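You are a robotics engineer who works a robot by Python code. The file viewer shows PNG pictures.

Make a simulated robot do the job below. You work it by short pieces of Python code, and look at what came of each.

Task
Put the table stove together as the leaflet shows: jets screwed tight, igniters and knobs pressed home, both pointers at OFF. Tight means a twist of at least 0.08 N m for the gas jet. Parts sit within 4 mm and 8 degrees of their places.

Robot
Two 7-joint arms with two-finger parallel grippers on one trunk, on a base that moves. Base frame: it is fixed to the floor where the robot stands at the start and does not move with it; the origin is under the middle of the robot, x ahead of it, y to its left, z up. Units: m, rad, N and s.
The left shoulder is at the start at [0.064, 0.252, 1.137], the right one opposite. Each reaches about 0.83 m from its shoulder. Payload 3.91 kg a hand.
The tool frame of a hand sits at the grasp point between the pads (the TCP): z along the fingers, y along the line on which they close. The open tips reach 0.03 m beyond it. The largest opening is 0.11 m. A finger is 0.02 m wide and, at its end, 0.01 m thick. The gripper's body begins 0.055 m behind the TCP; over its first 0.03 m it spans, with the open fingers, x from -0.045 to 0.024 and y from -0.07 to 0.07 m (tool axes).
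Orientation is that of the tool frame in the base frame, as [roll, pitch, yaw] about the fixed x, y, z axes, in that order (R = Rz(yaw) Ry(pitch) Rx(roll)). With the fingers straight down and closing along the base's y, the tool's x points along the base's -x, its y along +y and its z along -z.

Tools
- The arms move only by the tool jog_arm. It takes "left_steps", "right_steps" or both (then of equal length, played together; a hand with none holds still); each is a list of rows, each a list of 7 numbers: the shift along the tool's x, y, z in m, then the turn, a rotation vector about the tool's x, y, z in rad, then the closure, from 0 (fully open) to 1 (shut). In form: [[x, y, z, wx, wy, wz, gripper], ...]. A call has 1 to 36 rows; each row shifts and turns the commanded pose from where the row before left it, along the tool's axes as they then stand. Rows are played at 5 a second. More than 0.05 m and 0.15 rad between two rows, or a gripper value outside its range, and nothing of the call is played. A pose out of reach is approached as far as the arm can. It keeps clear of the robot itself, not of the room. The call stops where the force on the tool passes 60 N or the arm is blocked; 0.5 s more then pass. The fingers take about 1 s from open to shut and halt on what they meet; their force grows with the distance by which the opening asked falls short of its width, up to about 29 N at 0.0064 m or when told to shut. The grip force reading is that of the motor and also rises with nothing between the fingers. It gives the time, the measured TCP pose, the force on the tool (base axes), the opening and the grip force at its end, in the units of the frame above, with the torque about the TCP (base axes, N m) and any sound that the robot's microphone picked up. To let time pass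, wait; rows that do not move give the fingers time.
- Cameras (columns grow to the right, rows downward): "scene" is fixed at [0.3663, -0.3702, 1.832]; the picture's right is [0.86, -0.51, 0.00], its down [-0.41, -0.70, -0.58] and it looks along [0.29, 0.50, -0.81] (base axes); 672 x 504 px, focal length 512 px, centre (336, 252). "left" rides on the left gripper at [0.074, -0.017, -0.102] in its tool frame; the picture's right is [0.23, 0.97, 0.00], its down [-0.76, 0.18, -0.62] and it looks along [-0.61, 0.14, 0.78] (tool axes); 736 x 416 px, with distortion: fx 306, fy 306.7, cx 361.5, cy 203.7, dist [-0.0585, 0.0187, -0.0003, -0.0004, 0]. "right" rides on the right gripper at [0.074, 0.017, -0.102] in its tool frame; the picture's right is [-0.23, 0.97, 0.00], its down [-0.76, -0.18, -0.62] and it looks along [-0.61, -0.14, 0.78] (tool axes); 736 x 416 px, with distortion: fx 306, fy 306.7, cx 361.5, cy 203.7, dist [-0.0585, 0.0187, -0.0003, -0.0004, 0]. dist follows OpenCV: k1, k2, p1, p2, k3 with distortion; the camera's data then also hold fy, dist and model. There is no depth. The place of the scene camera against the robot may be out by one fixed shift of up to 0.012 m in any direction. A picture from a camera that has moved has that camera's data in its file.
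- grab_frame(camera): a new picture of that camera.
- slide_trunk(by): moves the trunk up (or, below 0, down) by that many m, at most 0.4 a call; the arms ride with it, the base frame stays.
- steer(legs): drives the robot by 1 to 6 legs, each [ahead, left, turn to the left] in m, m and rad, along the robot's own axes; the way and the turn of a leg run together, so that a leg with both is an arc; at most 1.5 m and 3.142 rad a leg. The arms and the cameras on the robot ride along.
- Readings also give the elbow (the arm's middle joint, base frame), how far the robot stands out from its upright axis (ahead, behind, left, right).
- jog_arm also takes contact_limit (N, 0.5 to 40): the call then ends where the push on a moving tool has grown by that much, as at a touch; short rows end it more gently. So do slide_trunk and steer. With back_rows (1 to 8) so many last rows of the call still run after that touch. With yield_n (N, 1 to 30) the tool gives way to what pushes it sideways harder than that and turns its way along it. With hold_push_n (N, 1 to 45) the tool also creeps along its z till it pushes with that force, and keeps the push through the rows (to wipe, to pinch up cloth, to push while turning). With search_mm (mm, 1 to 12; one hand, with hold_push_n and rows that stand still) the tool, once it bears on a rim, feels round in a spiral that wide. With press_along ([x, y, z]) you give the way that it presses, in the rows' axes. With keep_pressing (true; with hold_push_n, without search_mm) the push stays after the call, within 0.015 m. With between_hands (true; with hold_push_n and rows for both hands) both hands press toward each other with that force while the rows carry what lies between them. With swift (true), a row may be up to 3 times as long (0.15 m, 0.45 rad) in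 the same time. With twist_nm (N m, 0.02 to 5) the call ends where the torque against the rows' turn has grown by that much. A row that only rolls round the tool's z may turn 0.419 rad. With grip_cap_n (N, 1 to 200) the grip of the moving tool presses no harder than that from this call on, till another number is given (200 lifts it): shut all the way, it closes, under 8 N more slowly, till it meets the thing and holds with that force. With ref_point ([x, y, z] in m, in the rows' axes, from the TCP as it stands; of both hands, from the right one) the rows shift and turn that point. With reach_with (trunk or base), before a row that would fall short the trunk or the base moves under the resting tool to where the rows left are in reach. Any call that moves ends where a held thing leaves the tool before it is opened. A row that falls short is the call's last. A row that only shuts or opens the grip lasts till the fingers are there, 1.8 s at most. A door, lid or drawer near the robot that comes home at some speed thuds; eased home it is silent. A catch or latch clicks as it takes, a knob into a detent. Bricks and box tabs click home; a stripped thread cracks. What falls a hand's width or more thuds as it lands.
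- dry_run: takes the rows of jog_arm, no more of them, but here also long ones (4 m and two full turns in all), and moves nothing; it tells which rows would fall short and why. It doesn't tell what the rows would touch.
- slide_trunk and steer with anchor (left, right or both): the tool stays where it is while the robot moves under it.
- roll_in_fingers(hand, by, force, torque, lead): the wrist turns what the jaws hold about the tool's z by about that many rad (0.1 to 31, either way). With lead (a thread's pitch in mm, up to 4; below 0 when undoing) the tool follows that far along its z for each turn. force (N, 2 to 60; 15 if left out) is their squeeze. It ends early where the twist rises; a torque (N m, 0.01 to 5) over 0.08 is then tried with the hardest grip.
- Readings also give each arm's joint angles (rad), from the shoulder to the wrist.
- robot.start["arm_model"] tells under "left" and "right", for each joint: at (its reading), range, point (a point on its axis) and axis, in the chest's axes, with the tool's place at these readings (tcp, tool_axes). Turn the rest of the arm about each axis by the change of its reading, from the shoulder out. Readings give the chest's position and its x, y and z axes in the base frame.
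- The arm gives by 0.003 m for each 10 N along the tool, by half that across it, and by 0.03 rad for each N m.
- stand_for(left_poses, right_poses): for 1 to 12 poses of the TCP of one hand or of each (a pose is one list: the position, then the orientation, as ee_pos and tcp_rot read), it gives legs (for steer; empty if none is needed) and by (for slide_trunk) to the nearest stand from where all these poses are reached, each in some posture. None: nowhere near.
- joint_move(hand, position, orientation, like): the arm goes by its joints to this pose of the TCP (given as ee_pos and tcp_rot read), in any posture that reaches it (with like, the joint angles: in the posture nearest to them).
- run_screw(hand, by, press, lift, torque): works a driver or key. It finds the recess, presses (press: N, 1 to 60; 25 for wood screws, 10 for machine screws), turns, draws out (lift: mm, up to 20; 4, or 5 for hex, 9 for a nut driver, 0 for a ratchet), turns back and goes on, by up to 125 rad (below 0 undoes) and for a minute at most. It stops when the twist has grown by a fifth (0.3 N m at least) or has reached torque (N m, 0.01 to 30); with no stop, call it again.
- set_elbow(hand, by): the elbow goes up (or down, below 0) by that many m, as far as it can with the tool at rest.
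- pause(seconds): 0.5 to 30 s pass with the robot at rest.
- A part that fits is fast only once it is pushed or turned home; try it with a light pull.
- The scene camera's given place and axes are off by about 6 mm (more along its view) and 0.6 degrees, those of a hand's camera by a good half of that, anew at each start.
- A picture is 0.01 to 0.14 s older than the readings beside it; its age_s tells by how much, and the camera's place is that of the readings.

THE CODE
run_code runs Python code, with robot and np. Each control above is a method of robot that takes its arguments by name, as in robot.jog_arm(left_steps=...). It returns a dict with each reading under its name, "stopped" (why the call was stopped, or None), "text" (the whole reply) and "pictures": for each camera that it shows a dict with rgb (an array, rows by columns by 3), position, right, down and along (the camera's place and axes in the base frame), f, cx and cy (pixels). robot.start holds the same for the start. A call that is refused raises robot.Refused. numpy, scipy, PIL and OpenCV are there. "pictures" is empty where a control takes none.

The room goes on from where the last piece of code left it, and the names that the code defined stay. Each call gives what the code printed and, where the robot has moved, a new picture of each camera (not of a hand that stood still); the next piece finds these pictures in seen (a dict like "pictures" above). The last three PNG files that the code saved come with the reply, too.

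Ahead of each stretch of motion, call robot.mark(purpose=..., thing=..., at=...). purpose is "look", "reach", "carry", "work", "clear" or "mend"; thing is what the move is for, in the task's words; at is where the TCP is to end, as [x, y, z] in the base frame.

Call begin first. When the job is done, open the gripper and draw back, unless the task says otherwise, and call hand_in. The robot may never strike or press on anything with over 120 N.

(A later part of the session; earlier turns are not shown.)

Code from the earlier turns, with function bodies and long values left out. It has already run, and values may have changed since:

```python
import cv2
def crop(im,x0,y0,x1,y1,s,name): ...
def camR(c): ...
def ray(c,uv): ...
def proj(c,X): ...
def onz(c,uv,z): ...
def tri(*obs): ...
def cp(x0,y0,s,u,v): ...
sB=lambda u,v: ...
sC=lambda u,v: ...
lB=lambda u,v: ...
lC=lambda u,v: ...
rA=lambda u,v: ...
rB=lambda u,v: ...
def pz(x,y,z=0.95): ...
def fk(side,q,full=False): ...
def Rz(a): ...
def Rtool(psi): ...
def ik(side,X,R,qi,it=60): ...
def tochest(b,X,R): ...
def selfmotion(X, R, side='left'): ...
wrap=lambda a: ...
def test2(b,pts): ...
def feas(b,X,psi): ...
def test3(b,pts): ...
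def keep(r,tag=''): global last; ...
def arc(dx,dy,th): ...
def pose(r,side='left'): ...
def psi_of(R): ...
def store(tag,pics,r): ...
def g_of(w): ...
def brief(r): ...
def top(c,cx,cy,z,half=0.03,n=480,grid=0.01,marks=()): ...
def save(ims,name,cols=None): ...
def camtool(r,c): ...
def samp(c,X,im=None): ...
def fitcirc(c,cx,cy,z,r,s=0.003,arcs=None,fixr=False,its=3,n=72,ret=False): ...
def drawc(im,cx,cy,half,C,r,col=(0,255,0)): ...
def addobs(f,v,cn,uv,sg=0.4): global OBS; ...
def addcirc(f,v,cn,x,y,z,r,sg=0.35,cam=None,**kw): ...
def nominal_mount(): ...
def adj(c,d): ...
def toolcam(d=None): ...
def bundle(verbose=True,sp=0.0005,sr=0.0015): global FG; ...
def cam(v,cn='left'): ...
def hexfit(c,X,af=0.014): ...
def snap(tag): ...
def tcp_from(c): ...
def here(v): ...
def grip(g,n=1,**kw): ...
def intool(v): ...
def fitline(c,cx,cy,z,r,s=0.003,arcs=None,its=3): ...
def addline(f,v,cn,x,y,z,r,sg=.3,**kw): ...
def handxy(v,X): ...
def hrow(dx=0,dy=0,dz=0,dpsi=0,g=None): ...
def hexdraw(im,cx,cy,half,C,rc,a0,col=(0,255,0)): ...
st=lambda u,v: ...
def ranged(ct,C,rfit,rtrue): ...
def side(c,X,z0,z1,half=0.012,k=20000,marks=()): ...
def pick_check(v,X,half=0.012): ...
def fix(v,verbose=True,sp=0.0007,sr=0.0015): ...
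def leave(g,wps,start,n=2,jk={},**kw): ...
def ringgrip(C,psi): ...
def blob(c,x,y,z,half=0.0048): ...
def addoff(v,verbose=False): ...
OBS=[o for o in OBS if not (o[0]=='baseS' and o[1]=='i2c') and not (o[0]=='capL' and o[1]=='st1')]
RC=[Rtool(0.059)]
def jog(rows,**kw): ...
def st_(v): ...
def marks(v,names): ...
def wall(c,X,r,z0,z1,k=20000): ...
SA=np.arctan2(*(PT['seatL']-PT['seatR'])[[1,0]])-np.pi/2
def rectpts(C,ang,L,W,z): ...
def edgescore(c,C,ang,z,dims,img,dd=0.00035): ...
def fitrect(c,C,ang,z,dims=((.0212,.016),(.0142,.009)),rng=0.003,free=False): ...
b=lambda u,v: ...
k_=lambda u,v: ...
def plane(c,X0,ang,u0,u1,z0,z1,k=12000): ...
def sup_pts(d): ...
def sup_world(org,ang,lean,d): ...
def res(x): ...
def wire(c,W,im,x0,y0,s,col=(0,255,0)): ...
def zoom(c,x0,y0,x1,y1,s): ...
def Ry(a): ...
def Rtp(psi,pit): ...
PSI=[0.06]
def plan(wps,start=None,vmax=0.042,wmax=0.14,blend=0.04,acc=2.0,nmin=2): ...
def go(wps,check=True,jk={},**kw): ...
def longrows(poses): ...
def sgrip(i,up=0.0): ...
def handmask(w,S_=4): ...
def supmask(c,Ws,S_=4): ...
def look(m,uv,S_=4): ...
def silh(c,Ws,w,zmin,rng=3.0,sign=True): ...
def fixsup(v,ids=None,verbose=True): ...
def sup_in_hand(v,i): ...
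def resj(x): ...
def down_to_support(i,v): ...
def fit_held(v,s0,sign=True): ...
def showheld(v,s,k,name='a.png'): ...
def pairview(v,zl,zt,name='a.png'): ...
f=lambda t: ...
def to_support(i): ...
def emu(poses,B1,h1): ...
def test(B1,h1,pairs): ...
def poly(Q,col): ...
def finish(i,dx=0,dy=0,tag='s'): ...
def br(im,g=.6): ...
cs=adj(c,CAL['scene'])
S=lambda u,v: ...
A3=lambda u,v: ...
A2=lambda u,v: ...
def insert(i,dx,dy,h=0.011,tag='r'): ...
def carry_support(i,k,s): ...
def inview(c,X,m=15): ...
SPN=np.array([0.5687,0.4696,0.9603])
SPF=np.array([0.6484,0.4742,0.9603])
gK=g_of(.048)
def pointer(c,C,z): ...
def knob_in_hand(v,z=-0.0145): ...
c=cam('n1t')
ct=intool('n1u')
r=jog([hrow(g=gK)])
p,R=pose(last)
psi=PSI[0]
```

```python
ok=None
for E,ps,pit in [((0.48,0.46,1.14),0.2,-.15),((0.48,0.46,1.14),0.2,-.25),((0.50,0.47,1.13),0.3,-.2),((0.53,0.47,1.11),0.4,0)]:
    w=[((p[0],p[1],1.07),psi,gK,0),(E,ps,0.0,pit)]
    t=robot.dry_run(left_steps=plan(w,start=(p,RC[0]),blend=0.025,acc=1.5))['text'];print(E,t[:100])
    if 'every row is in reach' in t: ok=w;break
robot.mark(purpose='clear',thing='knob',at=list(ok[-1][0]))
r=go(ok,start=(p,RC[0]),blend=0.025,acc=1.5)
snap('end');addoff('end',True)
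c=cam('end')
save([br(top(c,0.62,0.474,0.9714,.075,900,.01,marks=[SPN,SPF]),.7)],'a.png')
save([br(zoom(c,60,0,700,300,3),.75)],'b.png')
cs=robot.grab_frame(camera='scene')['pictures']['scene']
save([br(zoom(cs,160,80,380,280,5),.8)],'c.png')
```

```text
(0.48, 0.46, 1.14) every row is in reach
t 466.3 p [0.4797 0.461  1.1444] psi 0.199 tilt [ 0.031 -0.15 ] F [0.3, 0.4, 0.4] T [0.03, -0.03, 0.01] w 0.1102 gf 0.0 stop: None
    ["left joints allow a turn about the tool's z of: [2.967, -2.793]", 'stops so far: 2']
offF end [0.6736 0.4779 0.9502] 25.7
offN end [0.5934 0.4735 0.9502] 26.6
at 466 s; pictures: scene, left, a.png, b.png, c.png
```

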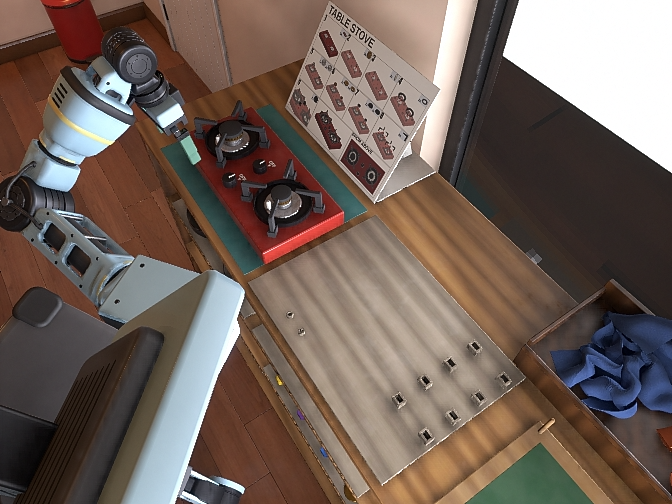

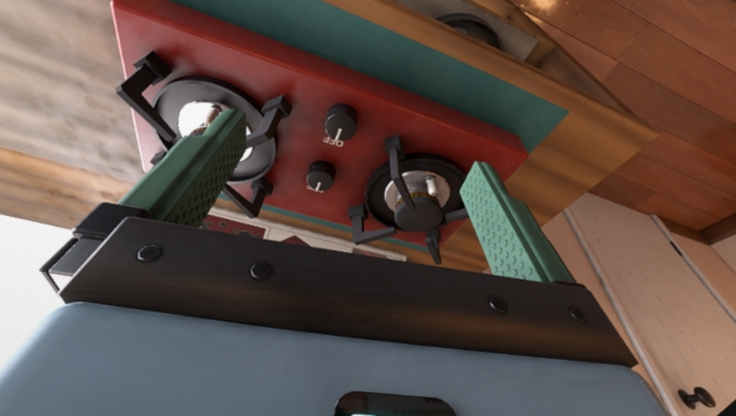

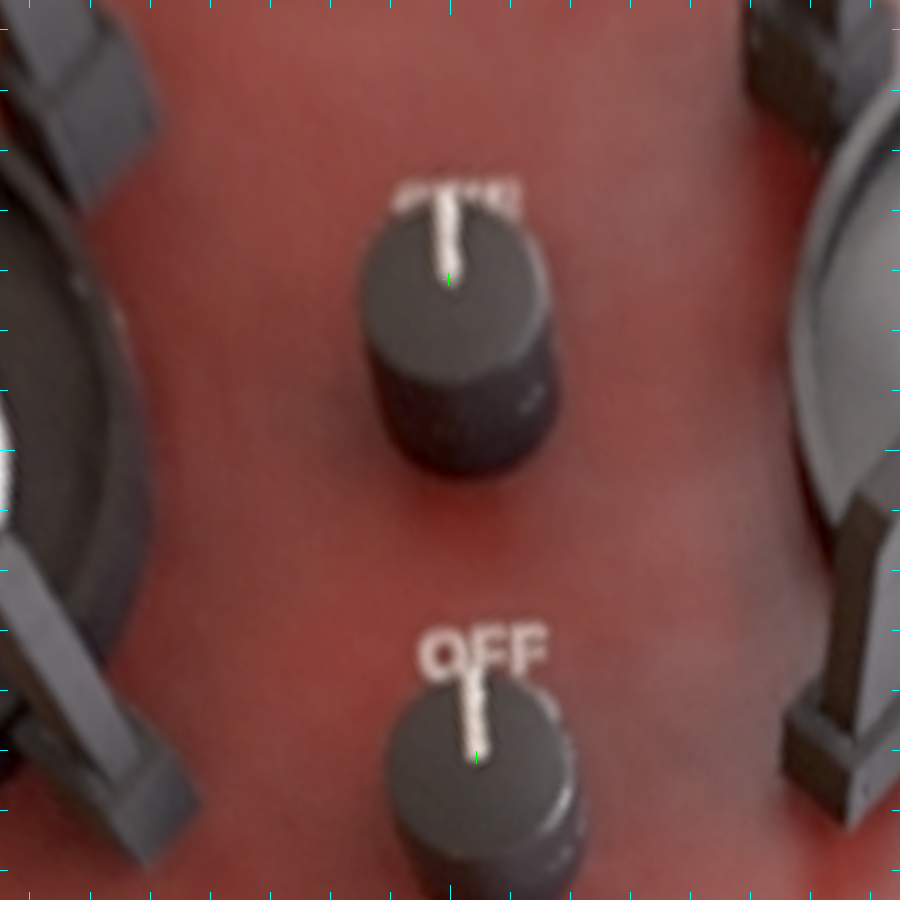

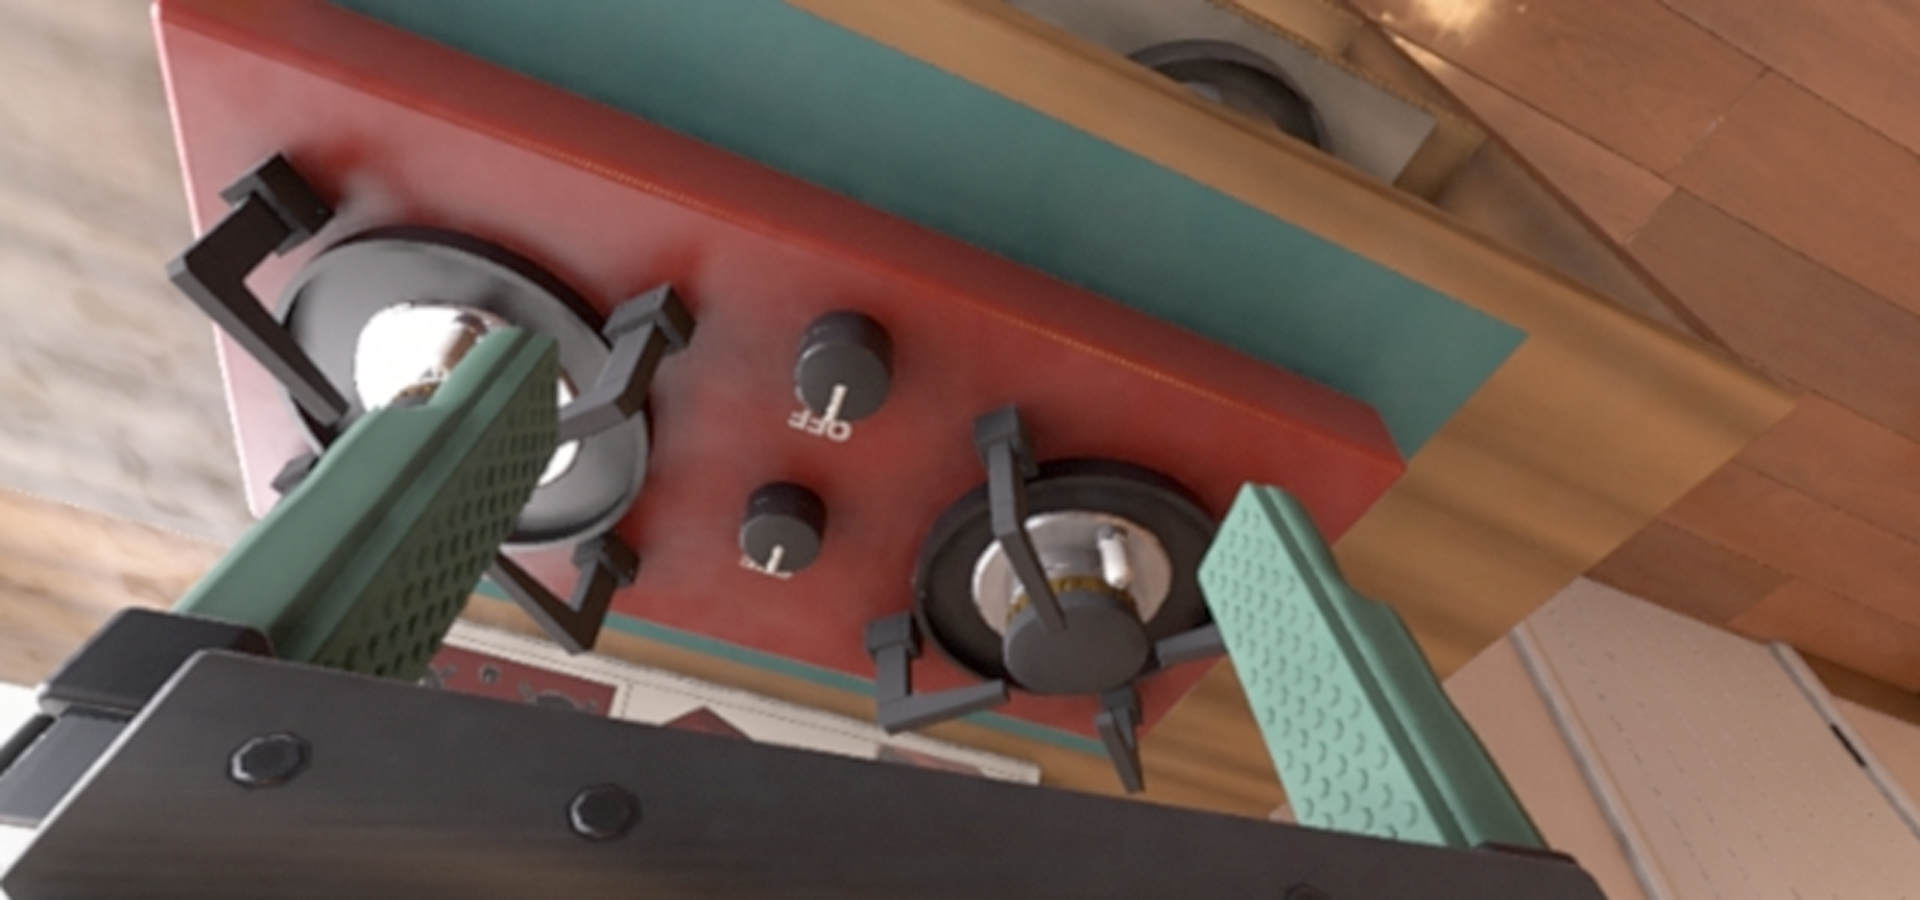

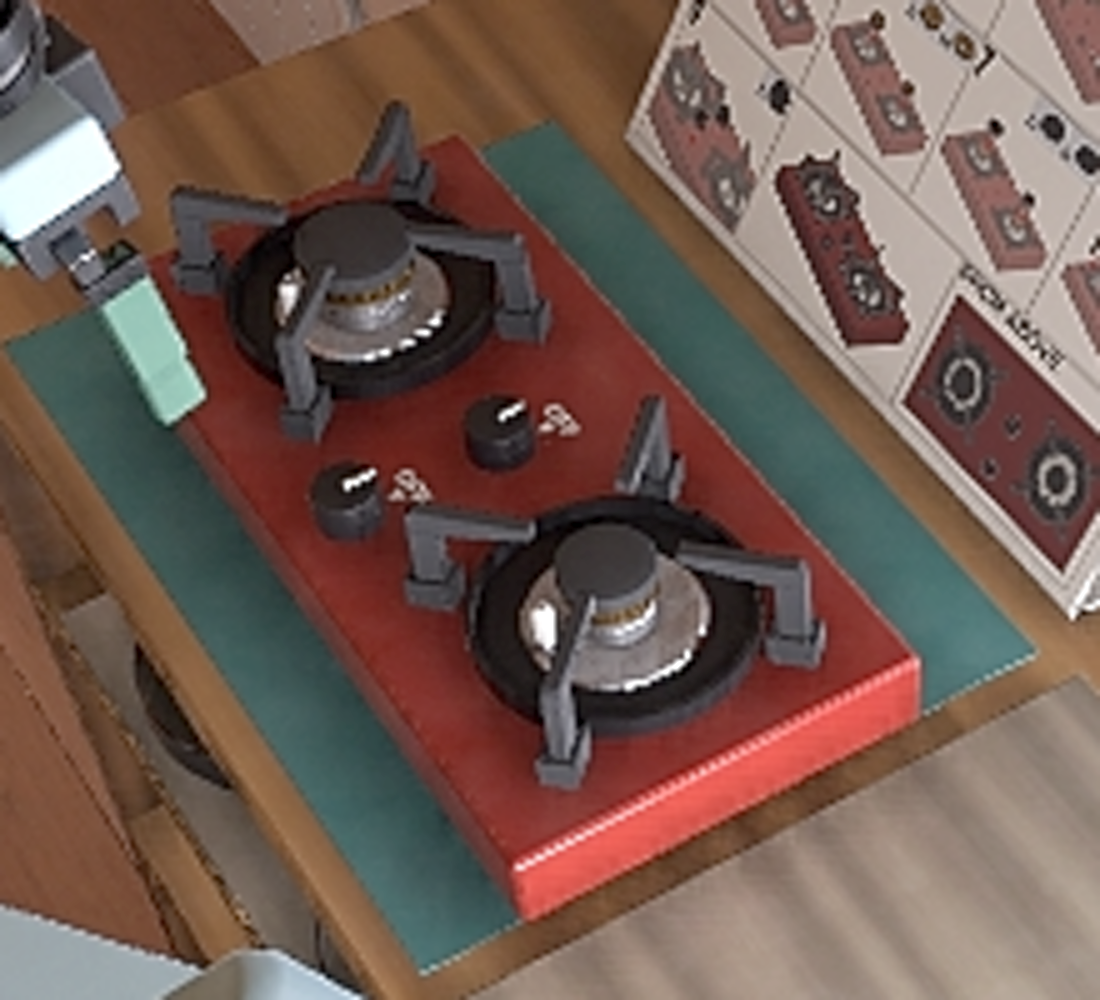

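```python
a=robot.start['pictures']['scene']['rgb'];b=cs['rgb']
d=np.clip(np.abs(cv2.GaussianBlur(a,(3,3),0).astype(int)-cv2.GaussianBlur(b,(3,3),0).astype(int))*3,0,255).astype(np.uint8)
save([a,b,d],'a.png')
OBS[:]=[o for o in OBS if o[1]!='end'];c=cam('end')
for S_ in (SPN,SPF):
    Xk,rr,e,fr=fitcirc(c,S_[0],S_[1],0.9705,0.0153);print(Xk-[S_[0],S_[1],0.9705],round(rr,4),'pointer off OFF by deg',round(np.degrees(pointer(c,Xk,0.971)-SA),1))
```

```text
[-0.0009 -0.0005  0.    ] 0.016 pointer off OFF by deg 2.1
[-0.0013  0.0004  0.    ] 0.0154 pointer off OFF by deg -4.9
at 466 s; pictures: none, as the robot has not moved
```

```python
save([a,d],'d.png')
```

```text
at 466 s; pictures: d.png
```

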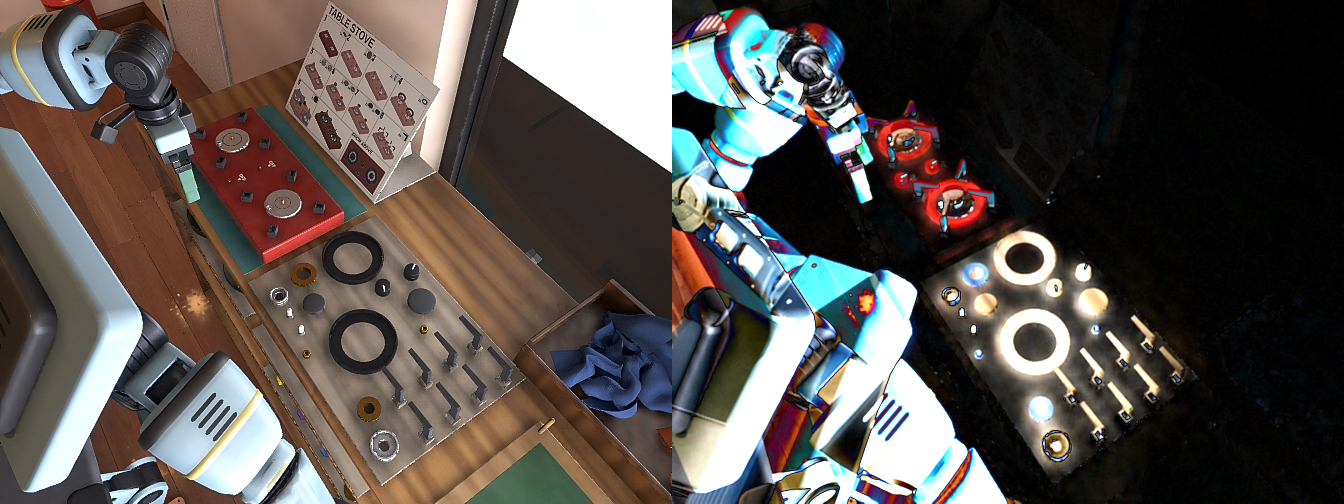

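Request:
hand_in()

```text
Handed in.
```

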